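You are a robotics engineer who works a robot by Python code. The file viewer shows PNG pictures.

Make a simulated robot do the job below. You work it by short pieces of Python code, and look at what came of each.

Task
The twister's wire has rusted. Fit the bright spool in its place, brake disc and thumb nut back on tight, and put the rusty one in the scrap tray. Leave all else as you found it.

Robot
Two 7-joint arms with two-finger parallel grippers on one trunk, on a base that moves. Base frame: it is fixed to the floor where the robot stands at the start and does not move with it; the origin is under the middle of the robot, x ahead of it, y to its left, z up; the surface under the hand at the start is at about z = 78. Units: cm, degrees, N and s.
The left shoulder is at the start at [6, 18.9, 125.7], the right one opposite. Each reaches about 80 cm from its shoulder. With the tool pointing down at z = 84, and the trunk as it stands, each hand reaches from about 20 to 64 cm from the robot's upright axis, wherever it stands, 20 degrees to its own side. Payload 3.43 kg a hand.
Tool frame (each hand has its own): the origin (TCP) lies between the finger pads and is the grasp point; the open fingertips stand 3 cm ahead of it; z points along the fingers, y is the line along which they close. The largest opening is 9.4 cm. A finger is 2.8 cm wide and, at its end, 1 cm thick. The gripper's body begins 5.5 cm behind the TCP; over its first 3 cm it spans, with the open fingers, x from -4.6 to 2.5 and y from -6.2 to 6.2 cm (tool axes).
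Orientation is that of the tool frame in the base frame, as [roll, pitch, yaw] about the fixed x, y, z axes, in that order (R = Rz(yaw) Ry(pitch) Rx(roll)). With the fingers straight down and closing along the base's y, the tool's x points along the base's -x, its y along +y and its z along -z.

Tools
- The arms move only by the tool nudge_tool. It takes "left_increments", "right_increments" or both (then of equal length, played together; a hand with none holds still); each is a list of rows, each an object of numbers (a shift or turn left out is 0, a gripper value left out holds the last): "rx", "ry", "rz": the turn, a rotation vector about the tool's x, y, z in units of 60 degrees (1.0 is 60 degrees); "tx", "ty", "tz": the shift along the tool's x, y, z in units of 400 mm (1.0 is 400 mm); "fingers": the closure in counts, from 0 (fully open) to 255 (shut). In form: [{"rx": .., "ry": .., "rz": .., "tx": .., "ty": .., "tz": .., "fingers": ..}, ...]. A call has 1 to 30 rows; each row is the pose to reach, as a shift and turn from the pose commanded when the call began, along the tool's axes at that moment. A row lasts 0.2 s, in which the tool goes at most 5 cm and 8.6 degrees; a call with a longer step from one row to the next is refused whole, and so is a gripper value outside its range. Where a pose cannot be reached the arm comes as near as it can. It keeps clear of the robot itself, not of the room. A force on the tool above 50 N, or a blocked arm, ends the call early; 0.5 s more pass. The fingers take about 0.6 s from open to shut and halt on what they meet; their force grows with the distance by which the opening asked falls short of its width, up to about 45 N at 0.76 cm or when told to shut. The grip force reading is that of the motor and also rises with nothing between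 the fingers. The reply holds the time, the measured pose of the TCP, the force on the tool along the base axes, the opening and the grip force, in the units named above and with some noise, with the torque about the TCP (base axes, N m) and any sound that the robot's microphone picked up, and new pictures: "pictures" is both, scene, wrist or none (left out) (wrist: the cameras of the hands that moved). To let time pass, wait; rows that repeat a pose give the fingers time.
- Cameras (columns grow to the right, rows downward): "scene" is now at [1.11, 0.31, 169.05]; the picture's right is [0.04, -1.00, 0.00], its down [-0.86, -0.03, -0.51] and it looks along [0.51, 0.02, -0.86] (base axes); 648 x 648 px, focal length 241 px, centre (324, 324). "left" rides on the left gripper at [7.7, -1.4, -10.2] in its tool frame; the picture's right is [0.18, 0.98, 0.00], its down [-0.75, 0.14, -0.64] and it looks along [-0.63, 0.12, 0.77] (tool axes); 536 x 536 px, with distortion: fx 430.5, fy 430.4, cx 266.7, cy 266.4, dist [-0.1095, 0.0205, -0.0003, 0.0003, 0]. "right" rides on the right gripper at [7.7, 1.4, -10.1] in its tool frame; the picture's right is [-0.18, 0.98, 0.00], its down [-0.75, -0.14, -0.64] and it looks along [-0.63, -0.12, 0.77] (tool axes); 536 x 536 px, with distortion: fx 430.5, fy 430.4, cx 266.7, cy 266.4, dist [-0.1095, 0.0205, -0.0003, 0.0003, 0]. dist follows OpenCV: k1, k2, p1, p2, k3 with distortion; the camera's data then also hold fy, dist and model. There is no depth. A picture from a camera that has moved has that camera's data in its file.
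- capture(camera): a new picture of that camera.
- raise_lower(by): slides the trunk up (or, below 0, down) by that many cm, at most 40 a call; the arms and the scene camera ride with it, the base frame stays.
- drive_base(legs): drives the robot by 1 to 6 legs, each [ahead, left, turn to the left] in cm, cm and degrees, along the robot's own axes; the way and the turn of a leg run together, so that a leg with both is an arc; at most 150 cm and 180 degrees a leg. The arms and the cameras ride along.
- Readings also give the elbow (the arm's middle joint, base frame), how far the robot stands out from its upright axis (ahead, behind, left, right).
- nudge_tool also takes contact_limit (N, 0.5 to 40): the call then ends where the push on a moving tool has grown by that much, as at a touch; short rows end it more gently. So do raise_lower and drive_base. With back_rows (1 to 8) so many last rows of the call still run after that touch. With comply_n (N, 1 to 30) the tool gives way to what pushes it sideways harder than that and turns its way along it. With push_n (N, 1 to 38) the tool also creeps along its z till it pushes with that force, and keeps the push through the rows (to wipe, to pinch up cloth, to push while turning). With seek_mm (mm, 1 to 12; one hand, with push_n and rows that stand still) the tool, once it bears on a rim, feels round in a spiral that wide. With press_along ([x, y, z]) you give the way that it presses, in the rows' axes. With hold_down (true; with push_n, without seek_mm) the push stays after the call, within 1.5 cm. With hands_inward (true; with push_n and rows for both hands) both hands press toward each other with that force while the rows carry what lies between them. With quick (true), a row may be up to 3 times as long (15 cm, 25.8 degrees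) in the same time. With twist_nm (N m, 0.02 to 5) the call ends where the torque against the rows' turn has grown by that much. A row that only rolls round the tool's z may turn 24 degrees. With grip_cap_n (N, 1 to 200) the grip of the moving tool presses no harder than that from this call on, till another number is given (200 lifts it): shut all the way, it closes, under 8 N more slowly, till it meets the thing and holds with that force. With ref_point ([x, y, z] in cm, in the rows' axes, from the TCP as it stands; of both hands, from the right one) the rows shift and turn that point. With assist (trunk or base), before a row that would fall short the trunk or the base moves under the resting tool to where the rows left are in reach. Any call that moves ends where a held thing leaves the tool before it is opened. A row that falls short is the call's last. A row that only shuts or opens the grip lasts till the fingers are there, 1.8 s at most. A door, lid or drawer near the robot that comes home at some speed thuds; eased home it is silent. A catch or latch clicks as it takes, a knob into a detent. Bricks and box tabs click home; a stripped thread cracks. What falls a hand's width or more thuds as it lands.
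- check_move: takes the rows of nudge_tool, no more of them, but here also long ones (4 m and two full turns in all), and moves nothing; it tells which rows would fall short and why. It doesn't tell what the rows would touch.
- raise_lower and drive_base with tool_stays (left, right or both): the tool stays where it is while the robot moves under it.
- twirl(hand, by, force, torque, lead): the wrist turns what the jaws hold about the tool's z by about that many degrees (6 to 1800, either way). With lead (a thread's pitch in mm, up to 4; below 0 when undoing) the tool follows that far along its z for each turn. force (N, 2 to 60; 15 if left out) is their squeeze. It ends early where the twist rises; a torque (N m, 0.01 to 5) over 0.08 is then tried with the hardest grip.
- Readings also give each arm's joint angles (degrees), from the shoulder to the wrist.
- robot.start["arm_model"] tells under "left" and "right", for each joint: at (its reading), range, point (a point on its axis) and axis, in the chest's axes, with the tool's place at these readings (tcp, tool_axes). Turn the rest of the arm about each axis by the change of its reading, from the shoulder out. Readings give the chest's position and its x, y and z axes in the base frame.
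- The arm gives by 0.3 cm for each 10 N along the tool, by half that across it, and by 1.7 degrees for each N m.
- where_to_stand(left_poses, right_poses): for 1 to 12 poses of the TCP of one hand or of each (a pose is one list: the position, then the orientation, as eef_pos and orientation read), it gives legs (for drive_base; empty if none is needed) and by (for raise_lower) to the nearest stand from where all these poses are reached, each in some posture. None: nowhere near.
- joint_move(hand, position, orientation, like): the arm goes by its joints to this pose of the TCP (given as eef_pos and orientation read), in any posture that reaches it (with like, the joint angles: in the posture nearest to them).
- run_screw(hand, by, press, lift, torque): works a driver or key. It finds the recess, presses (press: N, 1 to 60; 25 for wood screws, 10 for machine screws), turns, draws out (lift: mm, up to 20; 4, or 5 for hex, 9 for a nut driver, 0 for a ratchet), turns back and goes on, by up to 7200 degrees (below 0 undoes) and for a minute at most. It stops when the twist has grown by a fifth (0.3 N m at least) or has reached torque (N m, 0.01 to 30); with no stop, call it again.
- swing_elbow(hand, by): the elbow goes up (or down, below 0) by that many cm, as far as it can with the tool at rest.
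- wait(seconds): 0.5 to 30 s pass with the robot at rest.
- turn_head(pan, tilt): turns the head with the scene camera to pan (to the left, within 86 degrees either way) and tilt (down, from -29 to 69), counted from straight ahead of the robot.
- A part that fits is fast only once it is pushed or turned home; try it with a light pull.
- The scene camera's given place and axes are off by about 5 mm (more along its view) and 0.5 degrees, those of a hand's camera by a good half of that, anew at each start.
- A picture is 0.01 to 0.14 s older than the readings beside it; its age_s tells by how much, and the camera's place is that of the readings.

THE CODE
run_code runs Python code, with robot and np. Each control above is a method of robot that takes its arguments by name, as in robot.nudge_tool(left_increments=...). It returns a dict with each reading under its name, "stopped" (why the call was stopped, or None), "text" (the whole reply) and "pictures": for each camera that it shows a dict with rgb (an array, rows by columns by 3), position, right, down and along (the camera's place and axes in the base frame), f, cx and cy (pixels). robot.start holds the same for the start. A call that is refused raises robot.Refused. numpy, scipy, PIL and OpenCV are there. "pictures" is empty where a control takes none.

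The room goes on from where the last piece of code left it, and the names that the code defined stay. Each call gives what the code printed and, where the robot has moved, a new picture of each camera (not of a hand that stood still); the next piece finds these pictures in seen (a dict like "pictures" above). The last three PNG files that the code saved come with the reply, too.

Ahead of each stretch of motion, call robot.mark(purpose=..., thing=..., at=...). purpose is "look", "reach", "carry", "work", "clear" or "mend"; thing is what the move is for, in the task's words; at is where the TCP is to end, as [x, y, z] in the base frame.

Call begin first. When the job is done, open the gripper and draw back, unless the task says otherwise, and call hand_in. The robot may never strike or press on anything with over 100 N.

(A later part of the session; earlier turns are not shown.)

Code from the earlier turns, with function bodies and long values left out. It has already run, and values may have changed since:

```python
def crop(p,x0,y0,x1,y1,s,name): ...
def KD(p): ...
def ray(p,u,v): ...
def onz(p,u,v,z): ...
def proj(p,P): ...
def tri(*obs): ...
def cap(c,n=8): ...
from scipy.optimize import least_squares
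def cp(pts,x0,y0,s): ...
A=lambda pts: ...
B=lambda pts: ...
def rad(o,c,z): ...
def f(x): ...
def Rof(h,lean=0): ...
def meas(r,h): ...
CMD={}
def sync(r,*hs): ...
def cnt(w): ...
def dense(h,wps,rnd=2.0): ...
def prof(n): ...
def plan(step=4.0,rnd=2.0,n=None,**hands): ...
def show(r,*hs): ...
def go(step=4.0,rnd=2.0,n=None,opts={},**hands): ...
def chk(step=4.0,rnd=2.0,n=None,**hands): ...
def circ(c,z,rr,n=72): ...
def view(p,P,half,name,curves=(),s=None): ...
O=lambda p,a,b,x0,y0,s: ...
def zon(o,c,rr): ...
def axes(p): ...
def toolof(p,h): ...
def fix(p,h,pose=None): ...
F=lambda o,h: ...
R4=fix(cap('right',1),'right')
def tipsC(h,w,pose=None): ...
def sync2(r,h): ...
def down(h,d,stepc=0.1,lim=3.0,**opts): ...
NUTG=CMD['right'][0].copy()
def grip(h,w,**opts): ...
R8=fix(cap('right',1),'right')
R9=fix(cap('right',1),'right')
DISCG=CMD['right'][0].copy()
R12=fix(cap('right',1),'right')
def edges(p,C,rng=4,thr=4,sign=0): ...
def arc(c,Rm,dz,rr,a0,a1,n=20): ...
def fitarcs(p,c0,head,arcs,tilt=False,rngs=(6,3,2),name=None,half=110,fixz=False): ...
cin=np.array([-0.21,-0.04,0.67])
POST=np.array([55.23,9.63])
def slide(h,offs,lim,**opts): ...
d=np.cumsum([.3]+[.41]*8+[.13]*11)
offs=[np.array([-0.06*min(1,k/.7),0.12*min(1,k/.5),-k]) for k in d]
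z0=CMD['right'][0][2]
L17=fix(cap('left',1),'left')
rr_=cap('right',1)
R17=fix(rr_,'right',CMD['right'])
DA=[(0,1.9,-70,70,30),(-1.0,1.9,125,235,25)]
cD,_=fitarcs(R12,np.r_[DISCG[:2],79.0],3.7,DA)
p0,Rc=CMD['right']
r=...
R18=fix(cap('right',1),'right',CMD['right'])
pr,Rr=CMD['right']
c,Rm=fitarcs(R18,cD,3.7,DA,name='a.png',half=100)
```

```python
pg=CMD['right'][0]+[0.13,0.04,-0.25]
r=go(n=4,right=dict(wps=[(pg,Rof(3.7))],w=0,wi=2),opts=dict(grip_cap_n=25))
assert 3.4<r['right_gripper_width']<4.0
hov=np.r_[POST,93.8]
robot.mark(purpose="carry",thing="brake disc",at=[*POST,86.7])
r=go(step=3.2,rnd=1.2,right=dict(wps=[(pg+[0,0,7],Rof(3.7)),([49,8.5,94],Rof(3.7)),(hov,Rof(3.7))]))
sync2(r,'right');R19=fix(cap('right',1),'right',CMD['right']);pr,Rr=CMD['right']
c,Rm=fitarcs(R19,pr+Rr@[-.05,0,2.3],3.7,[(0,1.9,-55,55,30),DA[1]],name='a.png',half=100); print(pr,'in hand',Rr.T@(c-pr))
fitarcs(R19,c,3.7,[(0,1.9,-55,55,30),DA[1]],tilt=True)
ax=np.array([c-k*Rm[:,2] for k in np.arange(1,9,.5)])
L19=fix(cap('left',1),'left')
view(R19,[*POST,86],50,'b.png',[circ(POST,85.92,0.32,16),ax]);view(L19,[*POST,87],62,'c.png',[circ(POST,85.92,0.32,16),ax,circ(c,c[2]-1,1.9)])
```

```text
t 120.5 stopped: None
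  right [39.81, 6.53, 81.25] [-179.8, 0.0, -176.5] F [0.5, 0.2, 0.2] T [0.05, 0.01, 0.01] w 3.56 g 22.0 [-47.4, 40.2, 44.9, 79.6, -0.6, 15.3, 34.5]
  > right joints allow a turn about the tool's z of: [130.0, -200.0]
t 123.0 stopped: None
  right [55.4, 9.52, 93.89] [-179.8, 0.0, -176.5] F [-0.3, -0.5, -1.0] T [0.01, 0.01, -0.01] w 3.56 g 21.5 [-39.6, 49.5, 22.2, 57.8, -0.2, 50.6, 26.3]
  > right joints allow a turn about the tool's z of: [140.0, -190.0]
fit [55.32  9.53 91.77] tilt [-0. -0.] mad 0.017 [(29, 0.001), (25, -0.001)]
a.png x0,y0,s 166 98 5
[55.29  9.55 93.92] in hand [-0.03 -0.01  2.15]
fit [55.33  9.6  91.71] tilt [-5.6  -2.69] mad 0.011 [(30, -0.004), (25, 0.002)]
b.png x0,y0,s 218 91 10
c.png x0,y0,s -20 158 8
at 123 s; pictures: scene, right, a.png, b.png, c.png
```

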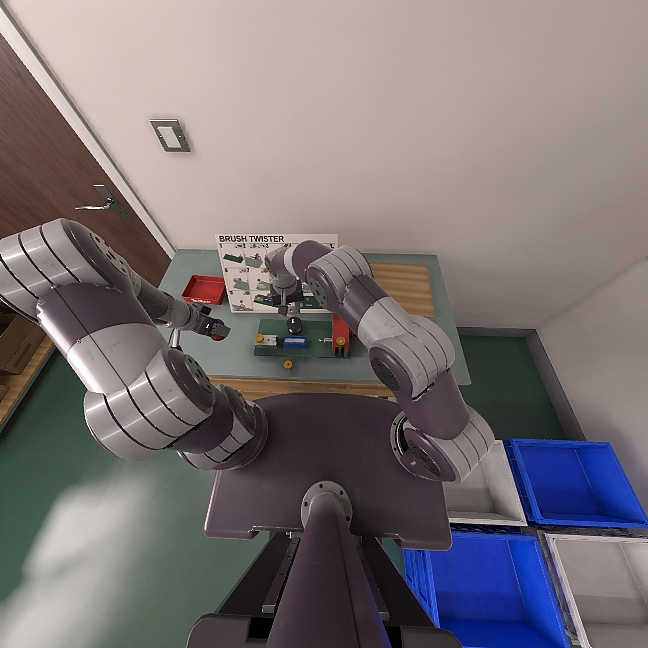

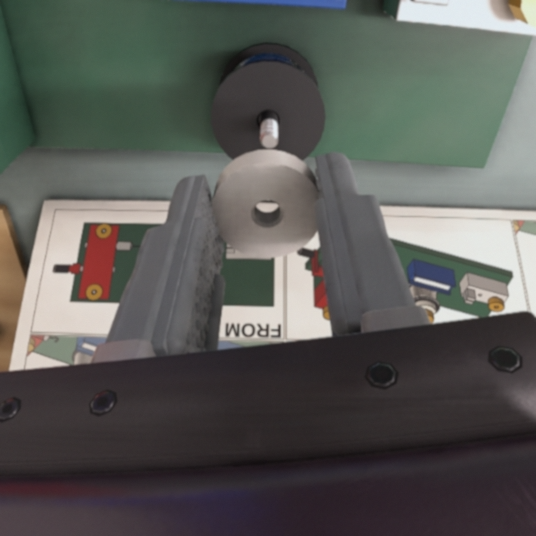

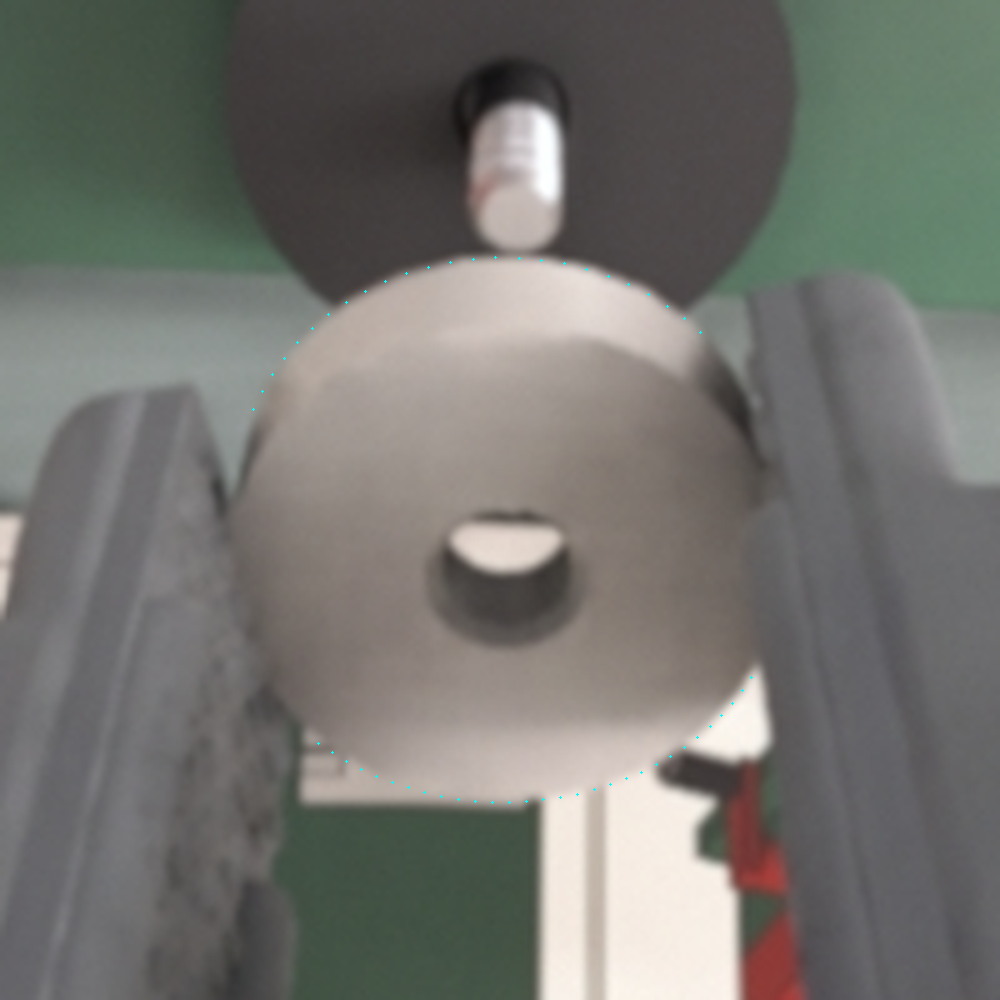

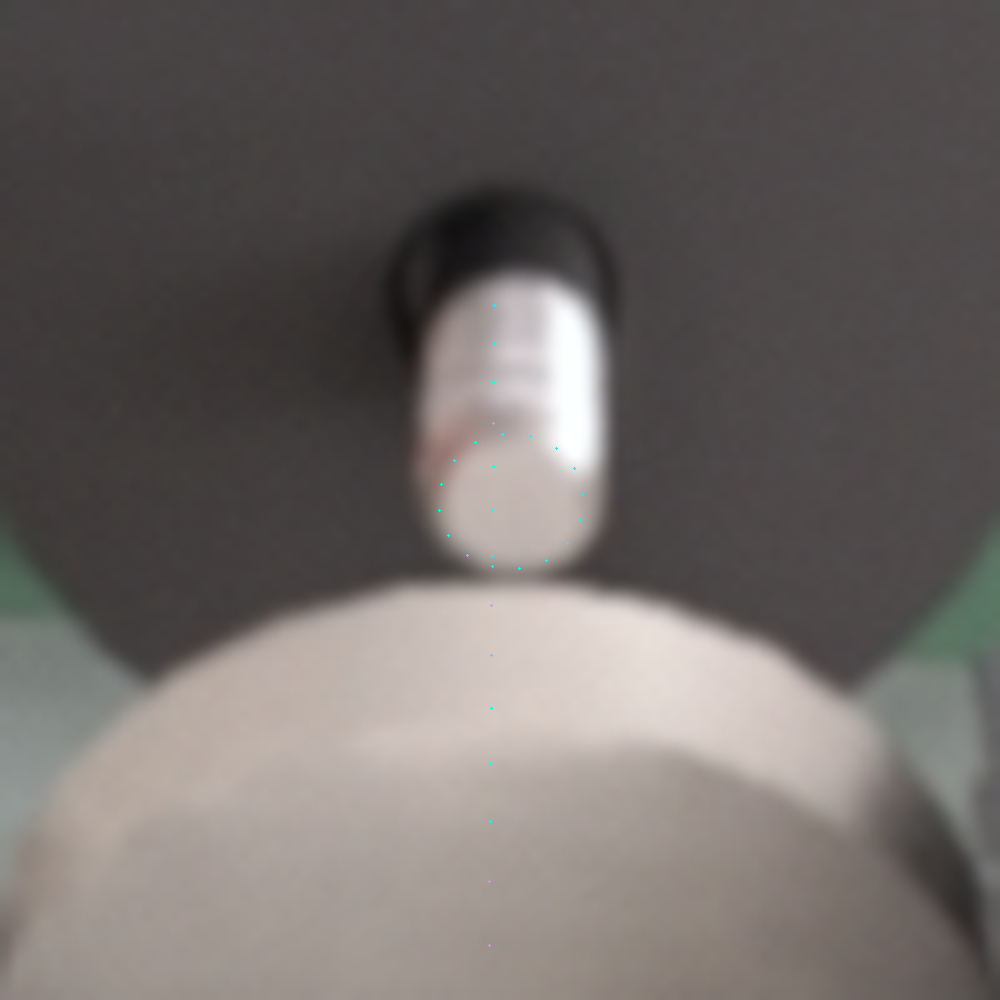

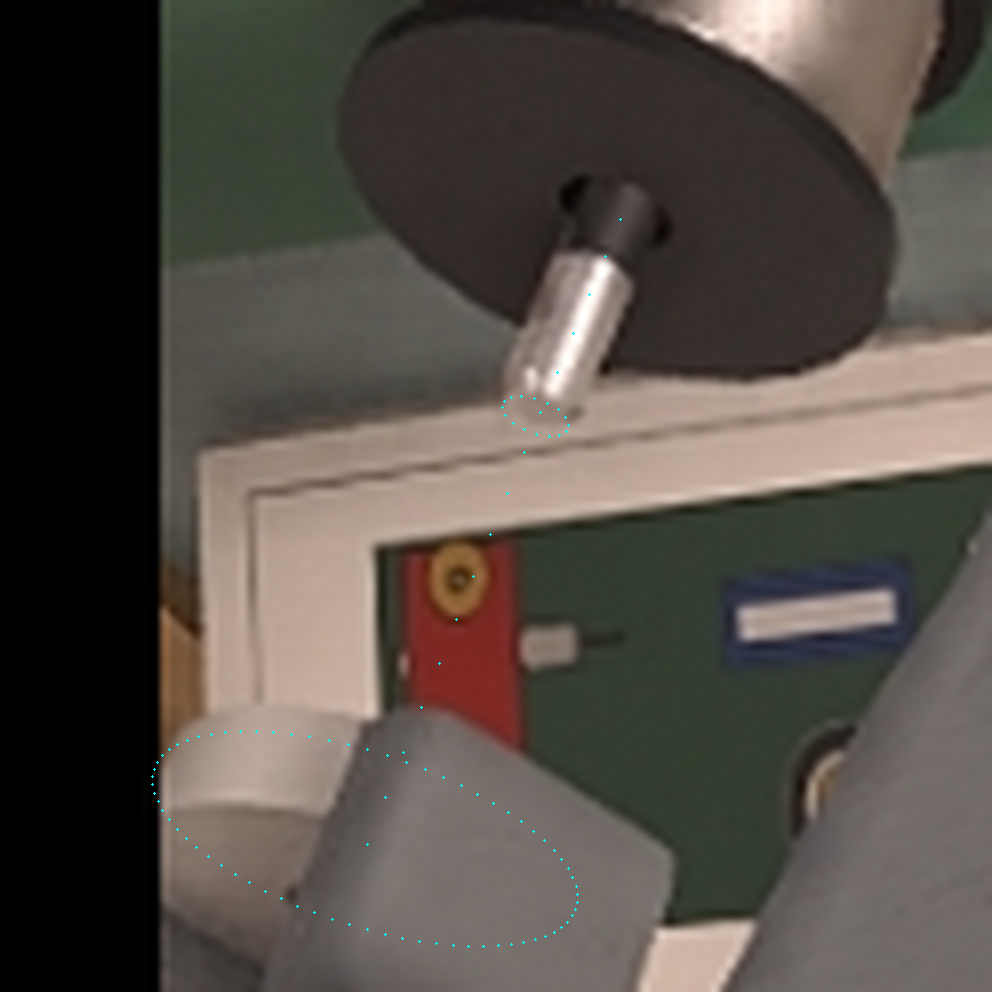

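```python
d=np.cumsum([1.08]*4+[.15]*7+[.35]*4+[.12]*9)
offs=[np.array([-0.11*min(1,k/2),0.12*min(1,k/2),-k]) for k in d]
z0=CMD['right'][0][2]
r=slide('right',offs,6); print('went down',z0-CMD['right'][0][2])
L20=fix(cap('left',1),'left');view(L20,[*POST,84],62,'b.png')
R20=fix(cap('right',1),'right',CMD['right']);pr,Rr=CMD['right']
c,Rm=fitarcs(R20,pr+Rr@[-.05,0,2.2],3.7,[(0,1.9,-45,45,30),DA[1]],name='a.png',half=100); print(pr,'in hand',Rr.T@(c-pr))
```

```text
t 128.7 stopped: stopped in row 21 (right hand): the force on the tool changed by as much as was asked; the commanded pose now lies on the row's line, as far along as the tool got
  right [55.17, 9.75, 86.73] [-179.8, 0.0, -176.5] F [-0.3, -0.9, 0.1] T [0.0, 0.0, -0.01] w 3.56 g 22.2 [-39.9, 58.4, 23.4, 53.6, -0.2, 44.7, 26.6]
  > right joints allow a turn about the tool's z of: [140.0, -190.0]
  > stopped in row 21 (right hand): the force on the tool changed by as much as was asked; the commanded pose now lies on the row's line, as far along as the tool got
  at [55.13  9.72 86.74]
went down 7.175774126533113
b.png x0,y0,s -7 128 8
fit [55.17  9.72 84.55] tilt [0. 0.] mad 0.003 [(30, -0.001), (25, 0.0)]
a.png x0,y0,s 166 98 5
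[55.13  9.72 86.74] in hand [-0.05  0.    2.19]
at 129 s; pictures: scene, right, b.png, a.png
```

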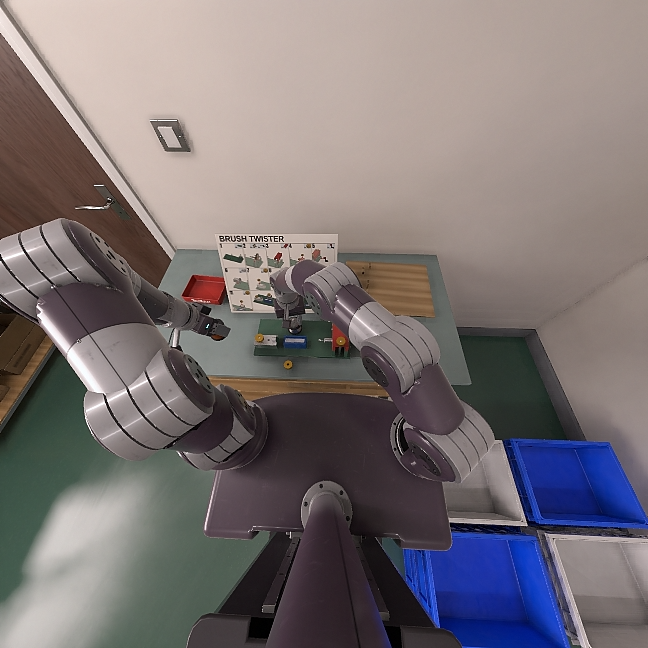

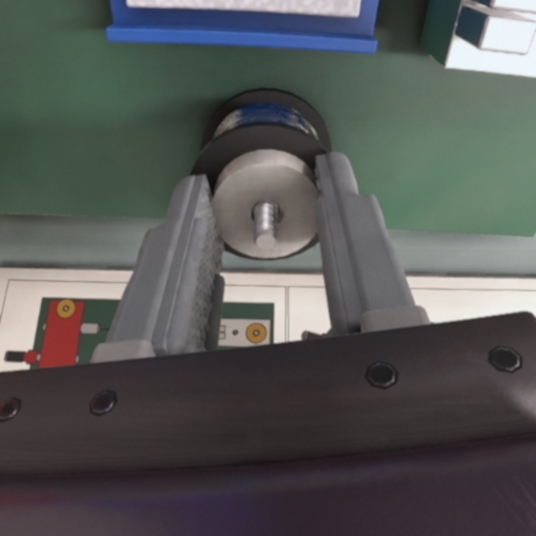

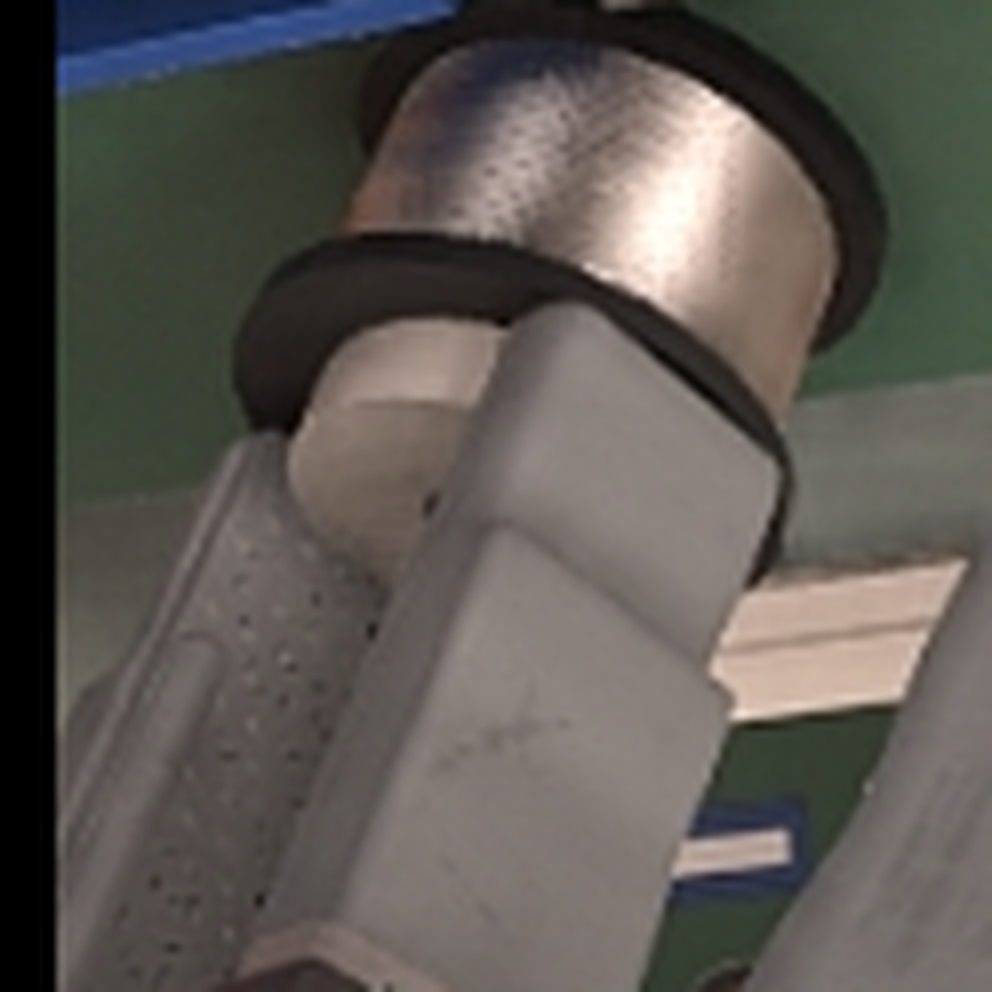

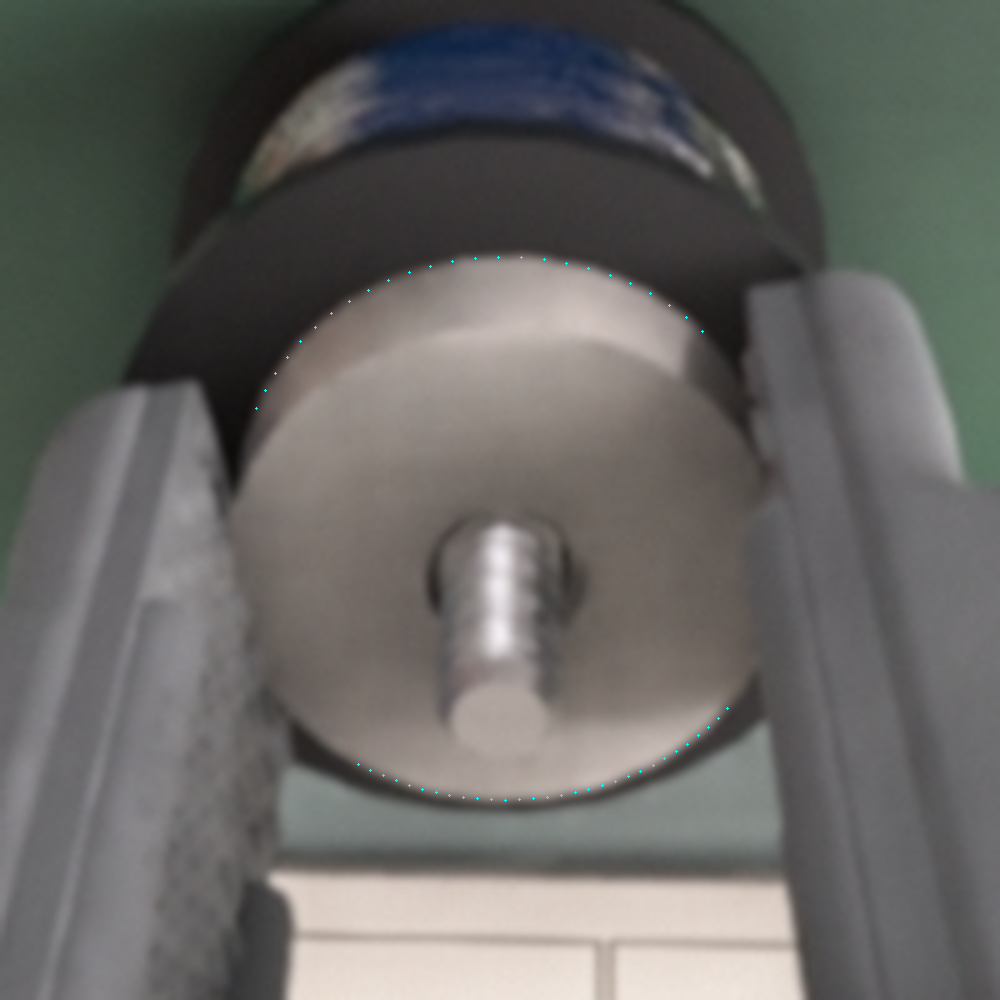

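```python
p0,Rc=CMD['right']
robot.mark(purpose="clear",thing="brake disc",at=list(p0+[0,0,4.5]))
r=grip('right',4.8,grip_cap_n=200)
robot.mark(purpose="reach",thing="thumb nut",at=list(NUTG))
r=go(step=3.2,rnd=1.1,right=dict(wps=[(p0+[0,0,4.5],Rof(3.7)),([45,12,90.5],Rof(3.7)),([*NUTG[:2],86.5],Rof(3.7)),(NUTG+[0.02,0,-0.05],Rof(3.7))]))
sync2(r,'right');R21=fix(cap('right',1),'right',CMD['right']);pr,Rr=CMD['right']
def fitnut(p,c0,ph0,ks_top=(-2,-1,0,1,2),ks_bot=(5,6,7),name=None,hb=1.3):
    x=np.r_[c0,ph0,hb]; ap=1.5*np.cos(np.radians(15))
    def seg(x,k,dz):
        a=np.radians(x[3]+30*k); n=np.array([np.cos(a),np.sin(a),0]); t=np.array([-n[1],n[0],0])
        return x[:3]+[0,0,dz]+ap*n+np.linspace(-.27,.27,8)[:,None]*t,n
    items=[(k,0) for k in ks_top]+[(k,1) for k in ks_bot]
    for rng in (6,3,2):
        Ds=[np.array([ray(p,*e)[1] for e in edges(p,seg(x,k,-b*x[4])[0],rng)]).reshape(-1,3) for k,b in items]
        def f(x):
            res=[];o=p['position']
            for (k,b),D in zip(items,Ds):
                Q=o+D*((x[2]-b*x[4]-o[2])/D[:,2])[:,None]; res+=list((Q-x[:3])@seg(x,k,0)[1]-ap)
            return np.r_[res,(x[4]-hb)*.1]
        s=least_squares(f,x,loss='soft_l1',f_scale=.02);x=s.x
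    print('nut',x,'mad',round(float(np.median(abs(s.fun))),3))
    if name: view(p,x[:3]-[0,0,1],100,name,[seg(x,k,-b*x[4])[0] for k,b in items])
    return x[:3]
c=fitnut(R21,pr+Rr@[-.03,0,1.65],3.7,ks_top=range(12),name='a.png');print(pr,'in hand',Rr.T@(c-pr))
NUT0=fitnut(R4,np.r_[POST,86.2],3.7,ks_top=range(12))
fitnut(R8,np.r_[NUTG[:2],79.8],3.7,ks_top=range(12))
```

```text
t 129.2 stopped: None
  right [55.17, 9.75, 86.72] [-179.7, 0.0, -176.5] F [0.4, -0.4, -0.7] T [-0.03, -0.03, 0.0] w 4.75 g 0.0 [-39.9, 58.5, 23.3, 53.6, -0.2, 44.8, 26.6]
  > right joints allow a turn about the tool's z of: [140.0, -190.0]
t 131.8 stopped: None
  right [41.15, 13.13, 81.51] [179.8, -0.1, -176.5] F [1.1, -0.7, 0.2] T [-0.03, 0.04, 0.0] w 4.75 g 0.0 [-53.4, 47.7, 37.9, 70.7, 0.5, 23.5, 39.5]
  > right joints allow a turn about the tool's z of: [130.0, -210.0]
nut [40.93 13.11 79.92  3.91  1.19] mad 0.003
a.png x0,y0,s 164 101 5
[41.13 13.13 81.5 ] in hand [ 0.2  -0.01  1.57]
nut [55.15  9.64 86.36  5.38  1.18] mad 0.006
nut [40.78 13.11 79.93  3.82  1.2 ] mad 0.004
at 132 s; pictures: scene, right, a.png
```

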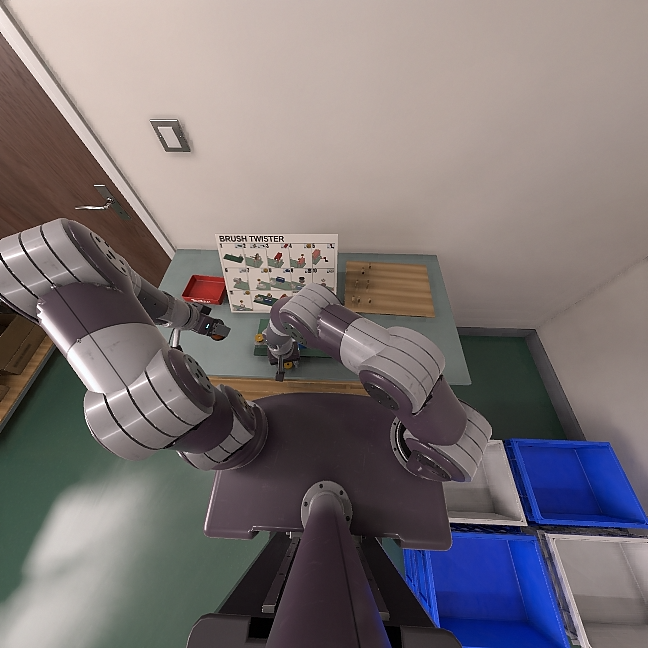

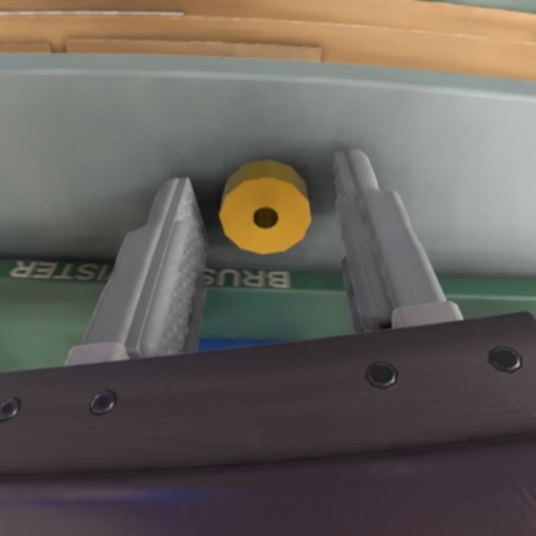

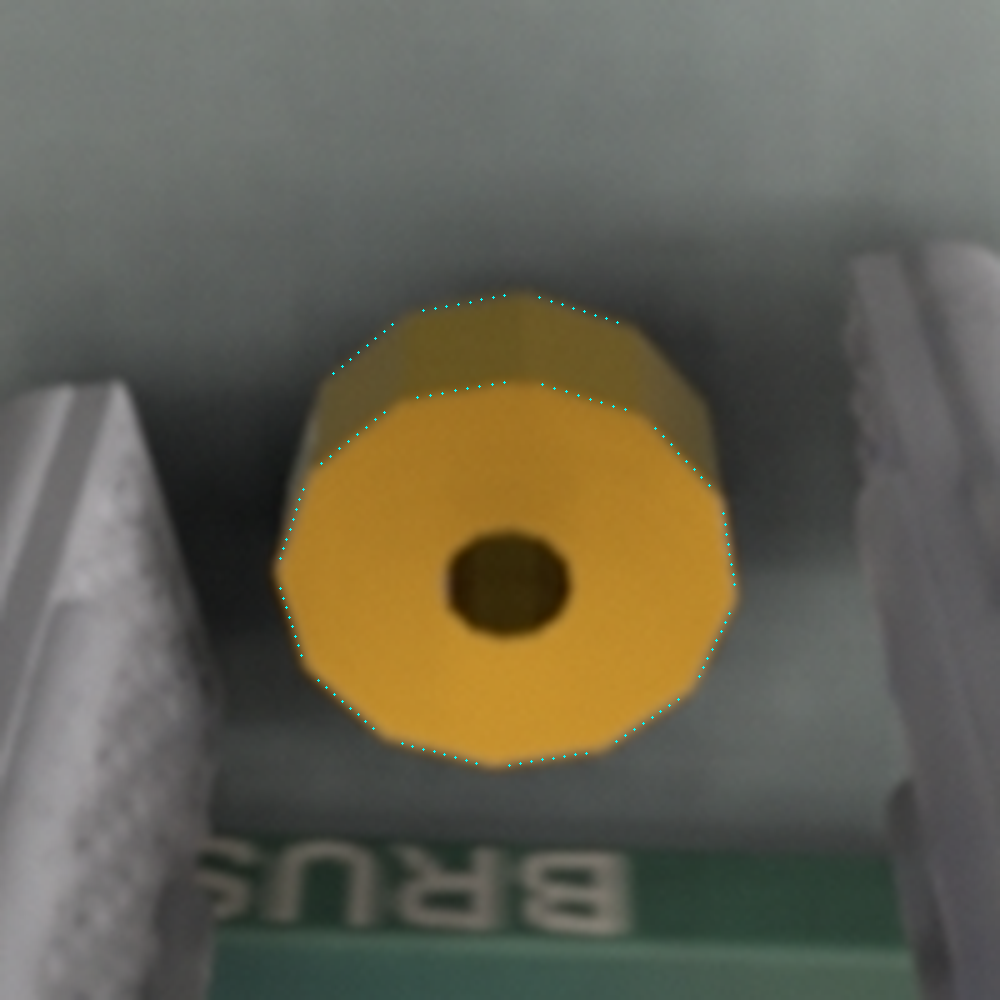

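```python
pg=CMD['right'][0]+[-0.12,-0.01,-0.08]
r=go(n=4,right=dict(wps=[(pg,Rof(3.7))],w=0,wi=2),opts=dict(grip_cap_n=25))
assert 2.7<r['right_gripper_width']<3.1
hov=np.r_[POST,93.4]
robot.mark(purpose="carry",thing="thumb nut",at=[*POST,88.5])
r=go(step=3.2,rnd=1.2,right=dict(wps=[(pg+[0,0,7.5],Rof(3.7)),([49,11,93.8],Rof(3.7)),(hov,Rof(3.7))]))
sync2(r,'right');R22=fix(cap('right',1),'right',CMD['right']);pr,Rr=CMD['right']
c=fitnut(R22,pr+Rr@[.05,0,1.5],3.7,ks_top=(-1,0,1,5,6,7),name='a.png');print(pr,'in hand',Rr.T@(c-pr))
c=c+[0.08,0,-0.12]
ax=np.array([c-[0,0,k] for k in np.arange(1,9,.5)])
L22=fix(cap('left',1),'left')
view(R22,[*POST,86],50,'b.png',[circ(POST,85.92,0.32,16),ax]);view(L22,[*POST,87.5],62,'c.png',[circ(POST,85.92,0.32,16),ax])
```

```text
t 133.1 stopped: None
  right [41.0, 13.13, 81.33] [-180.0, 0.1, -176.1] F [-0.7, 0.1, 0.8] T [0.0, 0.0, 0.0] w 2.87 g 4.3 [-53.6, 47.7, 38.1, 70.8, -0.2, 23.2, 39.9]
  > right joints allow a turn about the tool's z of: [130.0, -210.0]
t 135.8 stopped: None
  right [55.19, 9.74, 93.26] [-179.9, 0.1, -176.1] F [-0.1, -0.2, -0.2] T [0.01, 0.0, 0.03] w 2.86 g 21.4 [-39.9, 49.9, 22.4, 58.2, -0.1, 49.4, 26.1]
  > right joints allow a turn about the tool's z of: [140.0, -190.0]
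nut [55.11  9.77 91.66  4.81  1.2 ] mad 0.004
a.png x0,y0,s 166 106 5
[55.09  9.78 93.24] in hand [-0.01 -0.01  1.58]
b.png x0,y0,s 213 102 10
c.png x0,y0,s -22 163 8
at 136 s; pictures: scene, right, a.png, b.png, c.png
```

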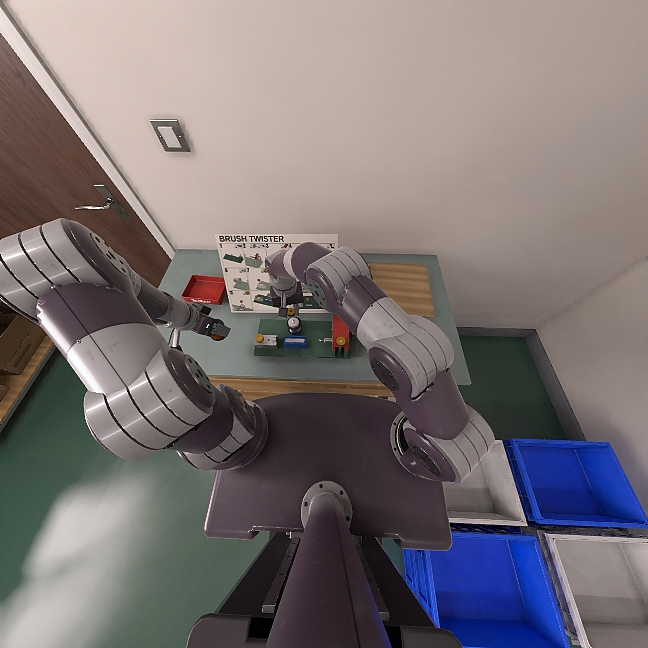

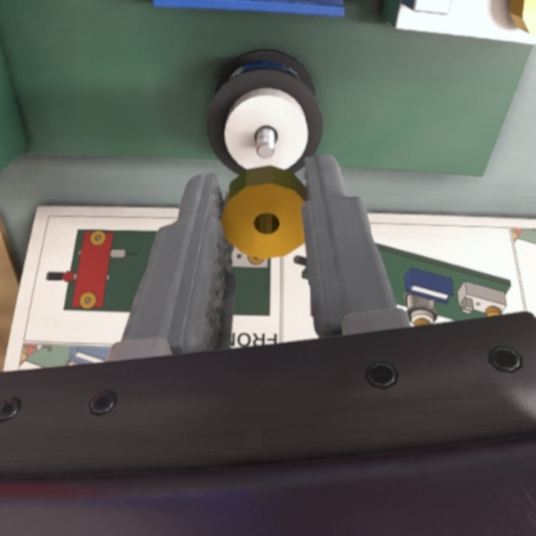

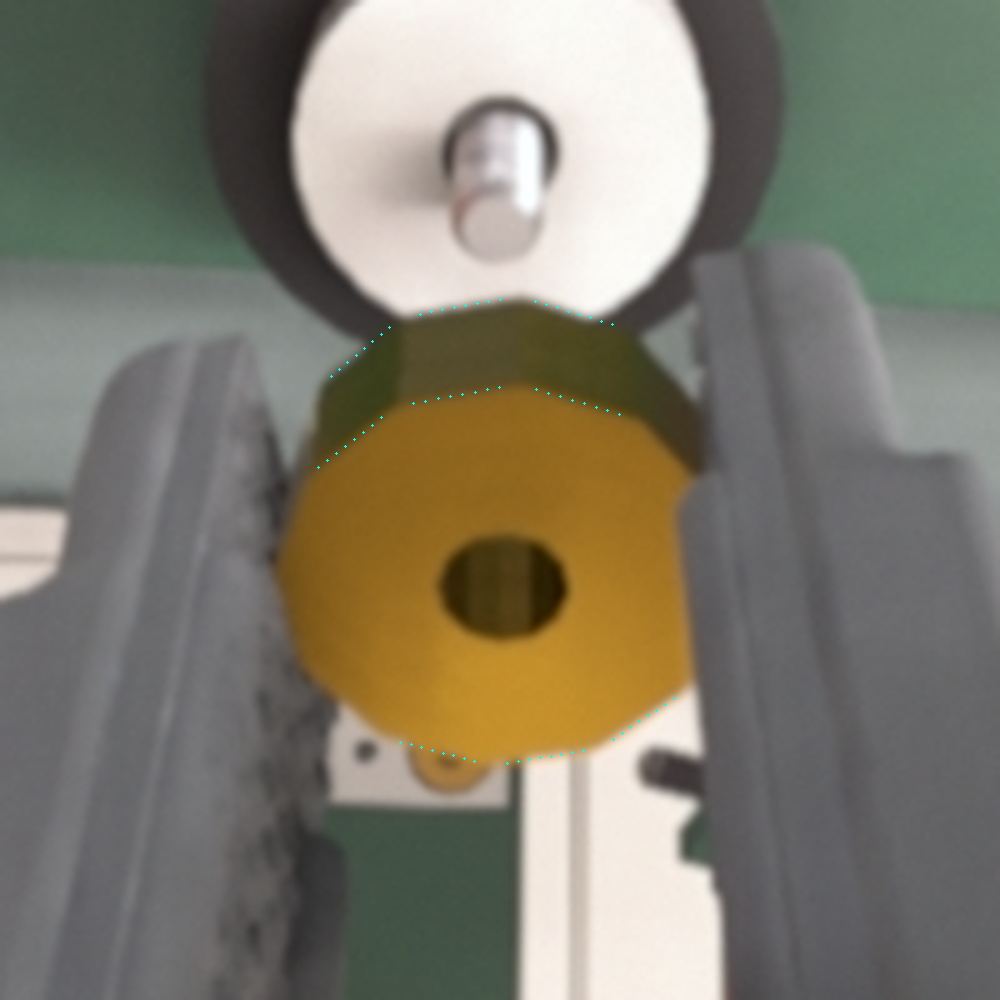

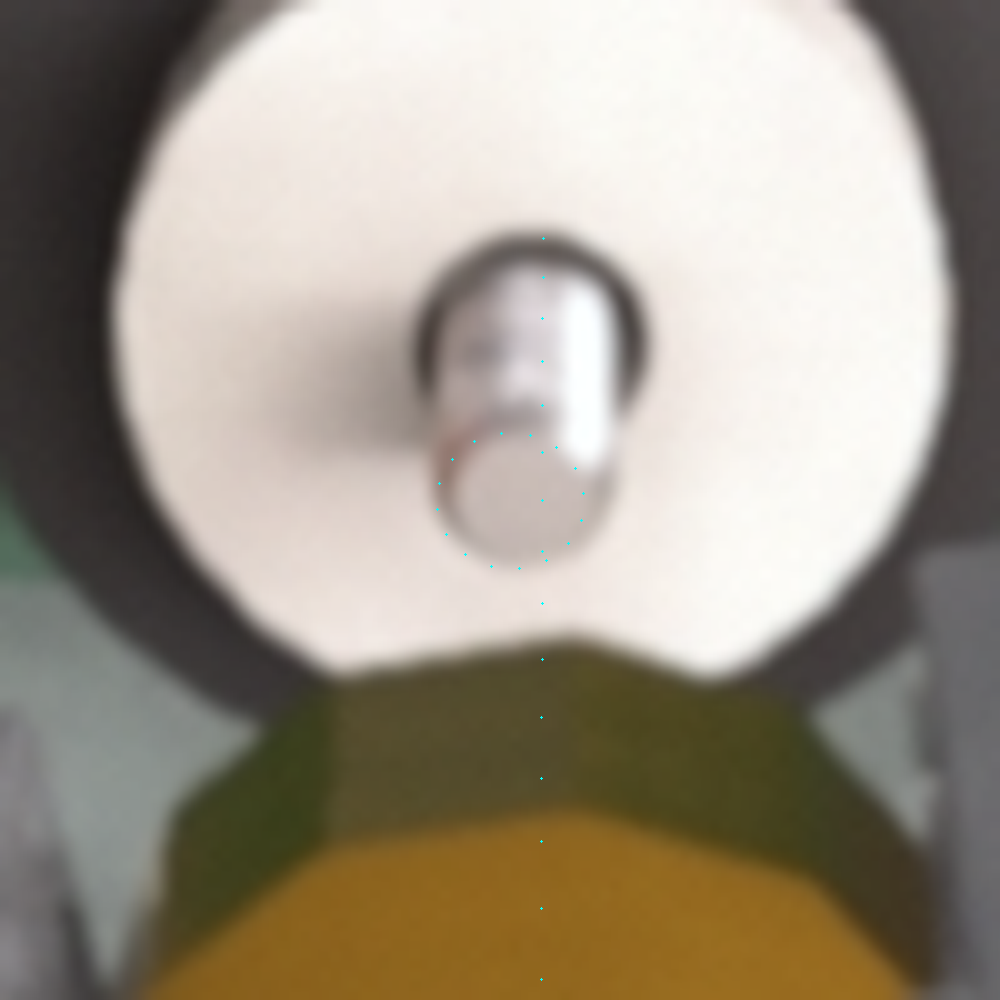

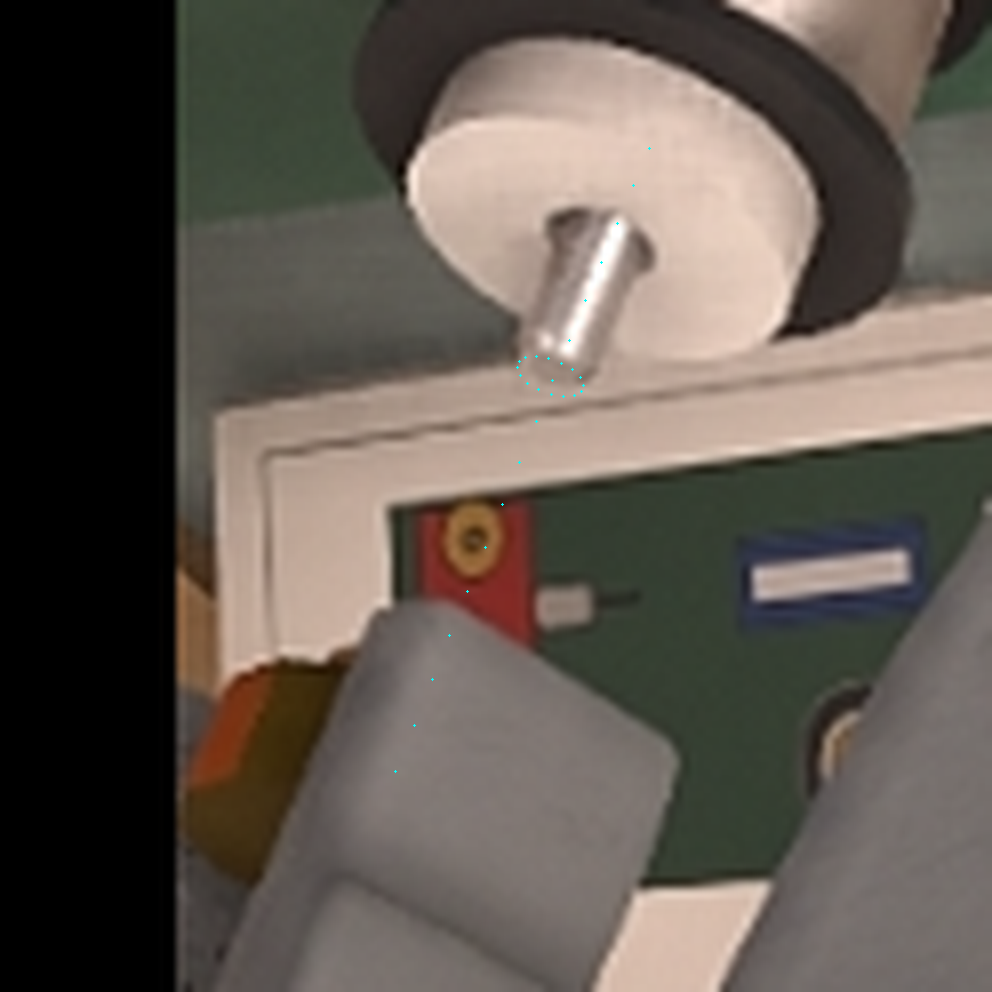

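```python
d=np.cumsum([0.875]*4+[.12]*17)
offs=[np.array([0.06*min(1,k/2),-0.09*min(1,k/2),-k]) for k in d]
z0=CMD['right'][0][2]
r=slide('right',offs,6); print('went down',z0-CMD['right'][0][2])
L23=fix(cap('left',1),'left');view(L23,[*POST,85],62,'b.png')
R23=fix(cap('right',1),'right',CMD['right']);pr,Rr=CMD['right']
c=fitnut(R23,pr+Rr@[0,0,1.58],3.7,ks_top=(-1,0,1,5,6,7),name='a.png');print(pr,'in hand',Rr.T@(c-pr))
```

```text
t 141.0 stopped: stopped in row 21 (right hand): the force on the tool changed by as much as was asked; the commanded pose now lies on the row's line, as far along as the tool got
  right [55.23, 9.57, 88.39] [-180.0, 0.1, -176.1] F [0.6, 3.4, 0.2] T [0.02, 0.0, 0.02] w 2.86 g 21.7 [-39.6, 56.0, 23.2, 55.3, 0.1, 45.3, 25.7]
  > right joints allow a turn about the tool's z of: [140.0, -190.0]
  > stopped in row 21 (right hand): the force on the tool changed by as much as was asked; the commanded pose now lies on the row's line, as far along as the tool got
  at [55.24  9.59 88.36]
went down 4.872516740073507
b.png x0,y0,s -12 138 8
nut [55.26  9.59 86.78  3.78  1.21] mad 0.004
a.png x0,y0,s 166 106 5
[55.24  9.59 88.36] in hand [-0.01  0.01  1.59]
at 141 s; pictures: scene, right, b.png, a.png
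```

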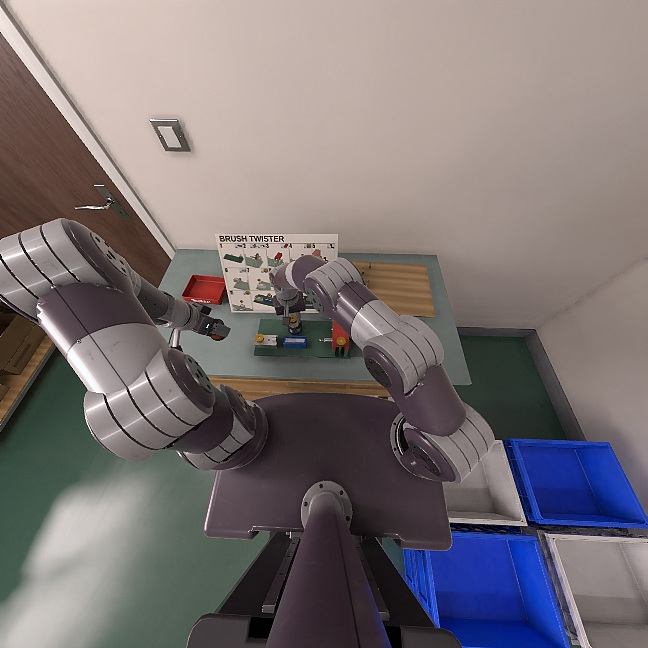

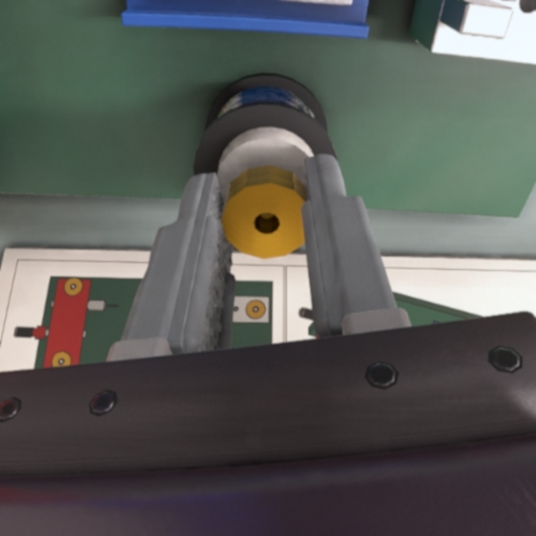

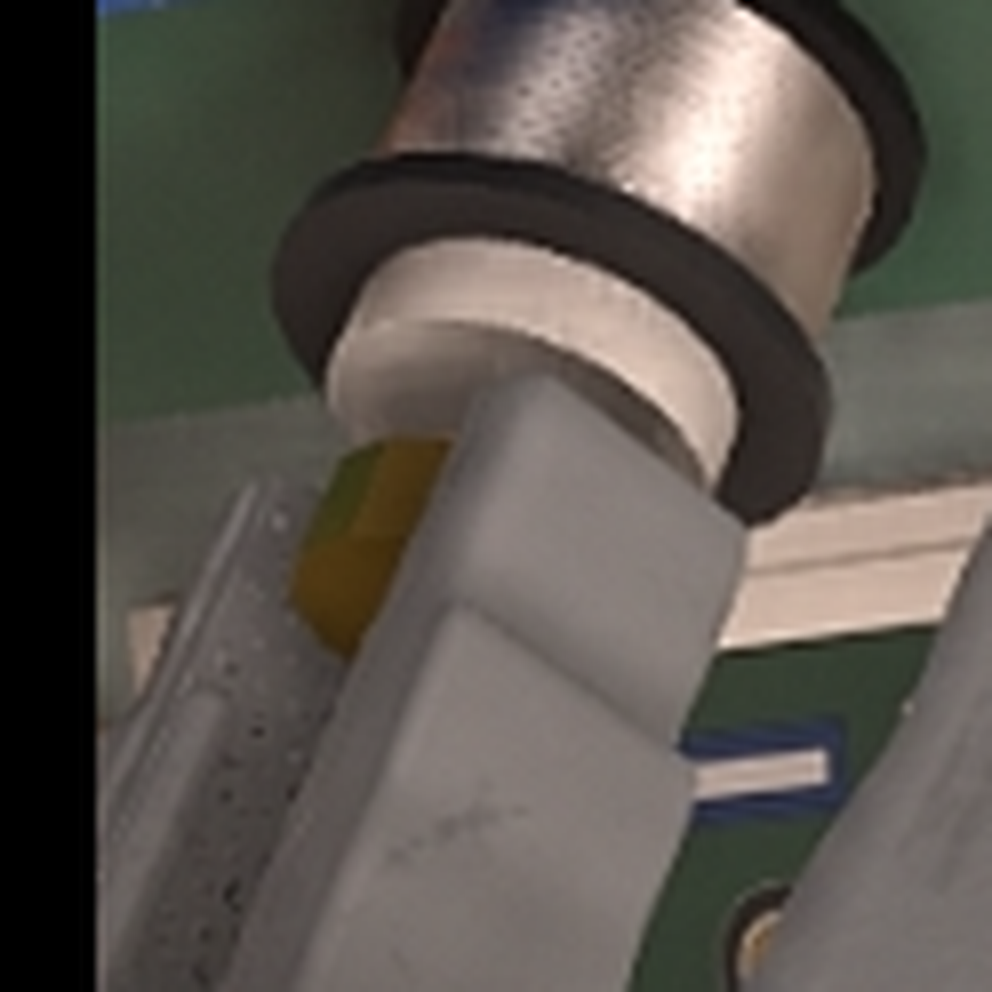

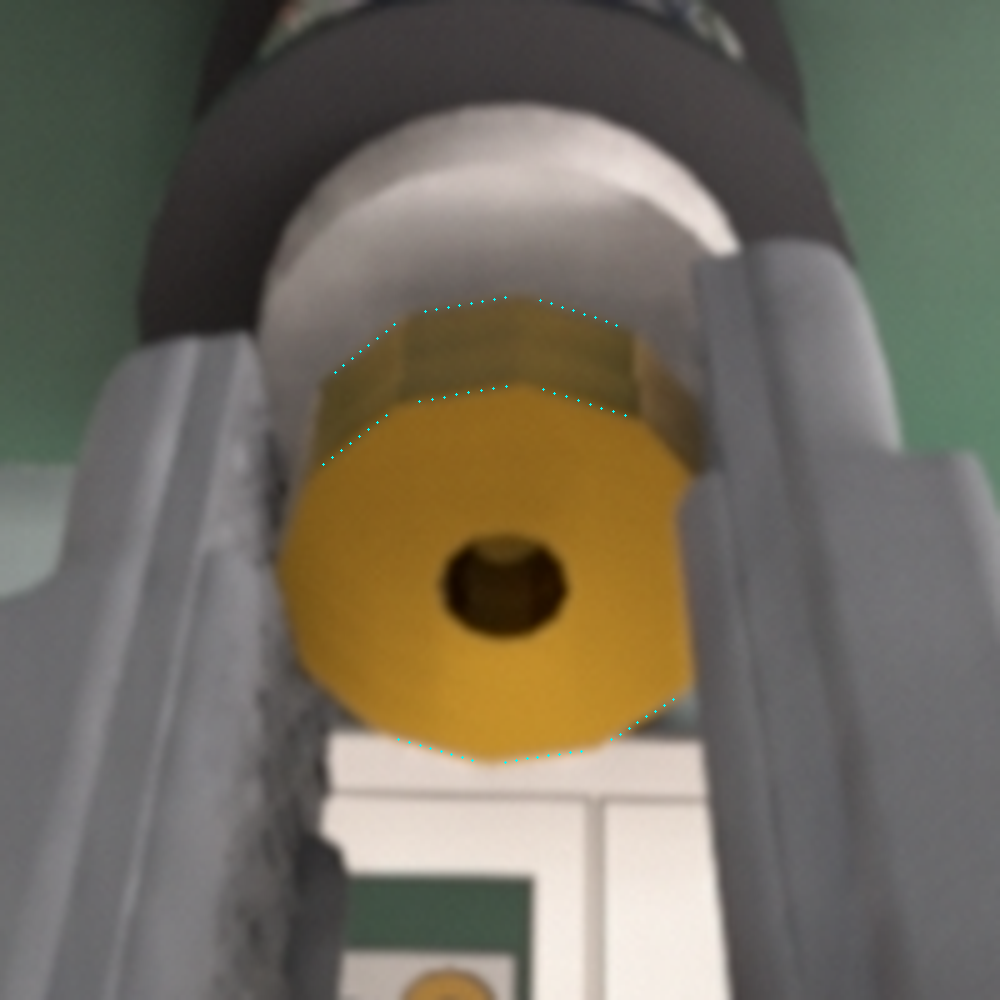

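```python
robot.mark(purpose="work",thing="thumb nut",at=[*POST,87.85])
rows=[dict(rz=a/60,ty=0.06/40) for a in (10,30,52,74,96,112,120)]
r=robot.nudge_tool(right_increments=rows,push_n=4,twist_nm=0.3,grip_cap_n=200); show(r,'right')
crop(cap('right',1),167,106,367,306,5,'c.png')
if not r['stopped']:
    r=robot.twirl(hand="right",by=1800,force=15,torque=0.6,lead=1.25); show(r,'right')
sync2(r,'right');pr,Rr=CMD['right']
L24=fix(cap('left',1),'left');view(L24,[*POST,85],62,'b.png')
R24=fix(cap('right',1),'right',CMD['right']);crop(R24,167,106,367,306,5,'a.png')
```

```text
t 142.8 stopped: None
  right [55.28, 9.61, 88.35] [-180.0, 0.1, 64.1] F [-1.8, 3.5, 1.3] T [0.02, -0.03, 0.02] w 2.82 g 43.4 [-39.6, 56.6, 22.6, 55.1, 0.0, 45.7, 145.5]
  > right joints allow a turn about the tool's z of: [20.0, -310.0]
t 211.1 stopped: the twist at the wrist rose to the torque asked for
  right [55.31, 9.68, 87.51] [-179.7, 0.3, 154.1] F [-0.3, -1.2, 0.7] T [-0.03, -0.01, 0.02] w 4.41 g 0.0 [-39.8, 58.4, 20.7, 56.1, -0.4, 44.7, 56.0]
  > fingers rolled: 1346.0
  > strokes: 11
  > stopped: the twist at the wrist rose to the torque asked for
b.png x0,y0,s -12 138 8
at 211 s; pictures: scene, right, c.png, b.png, a.png
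```

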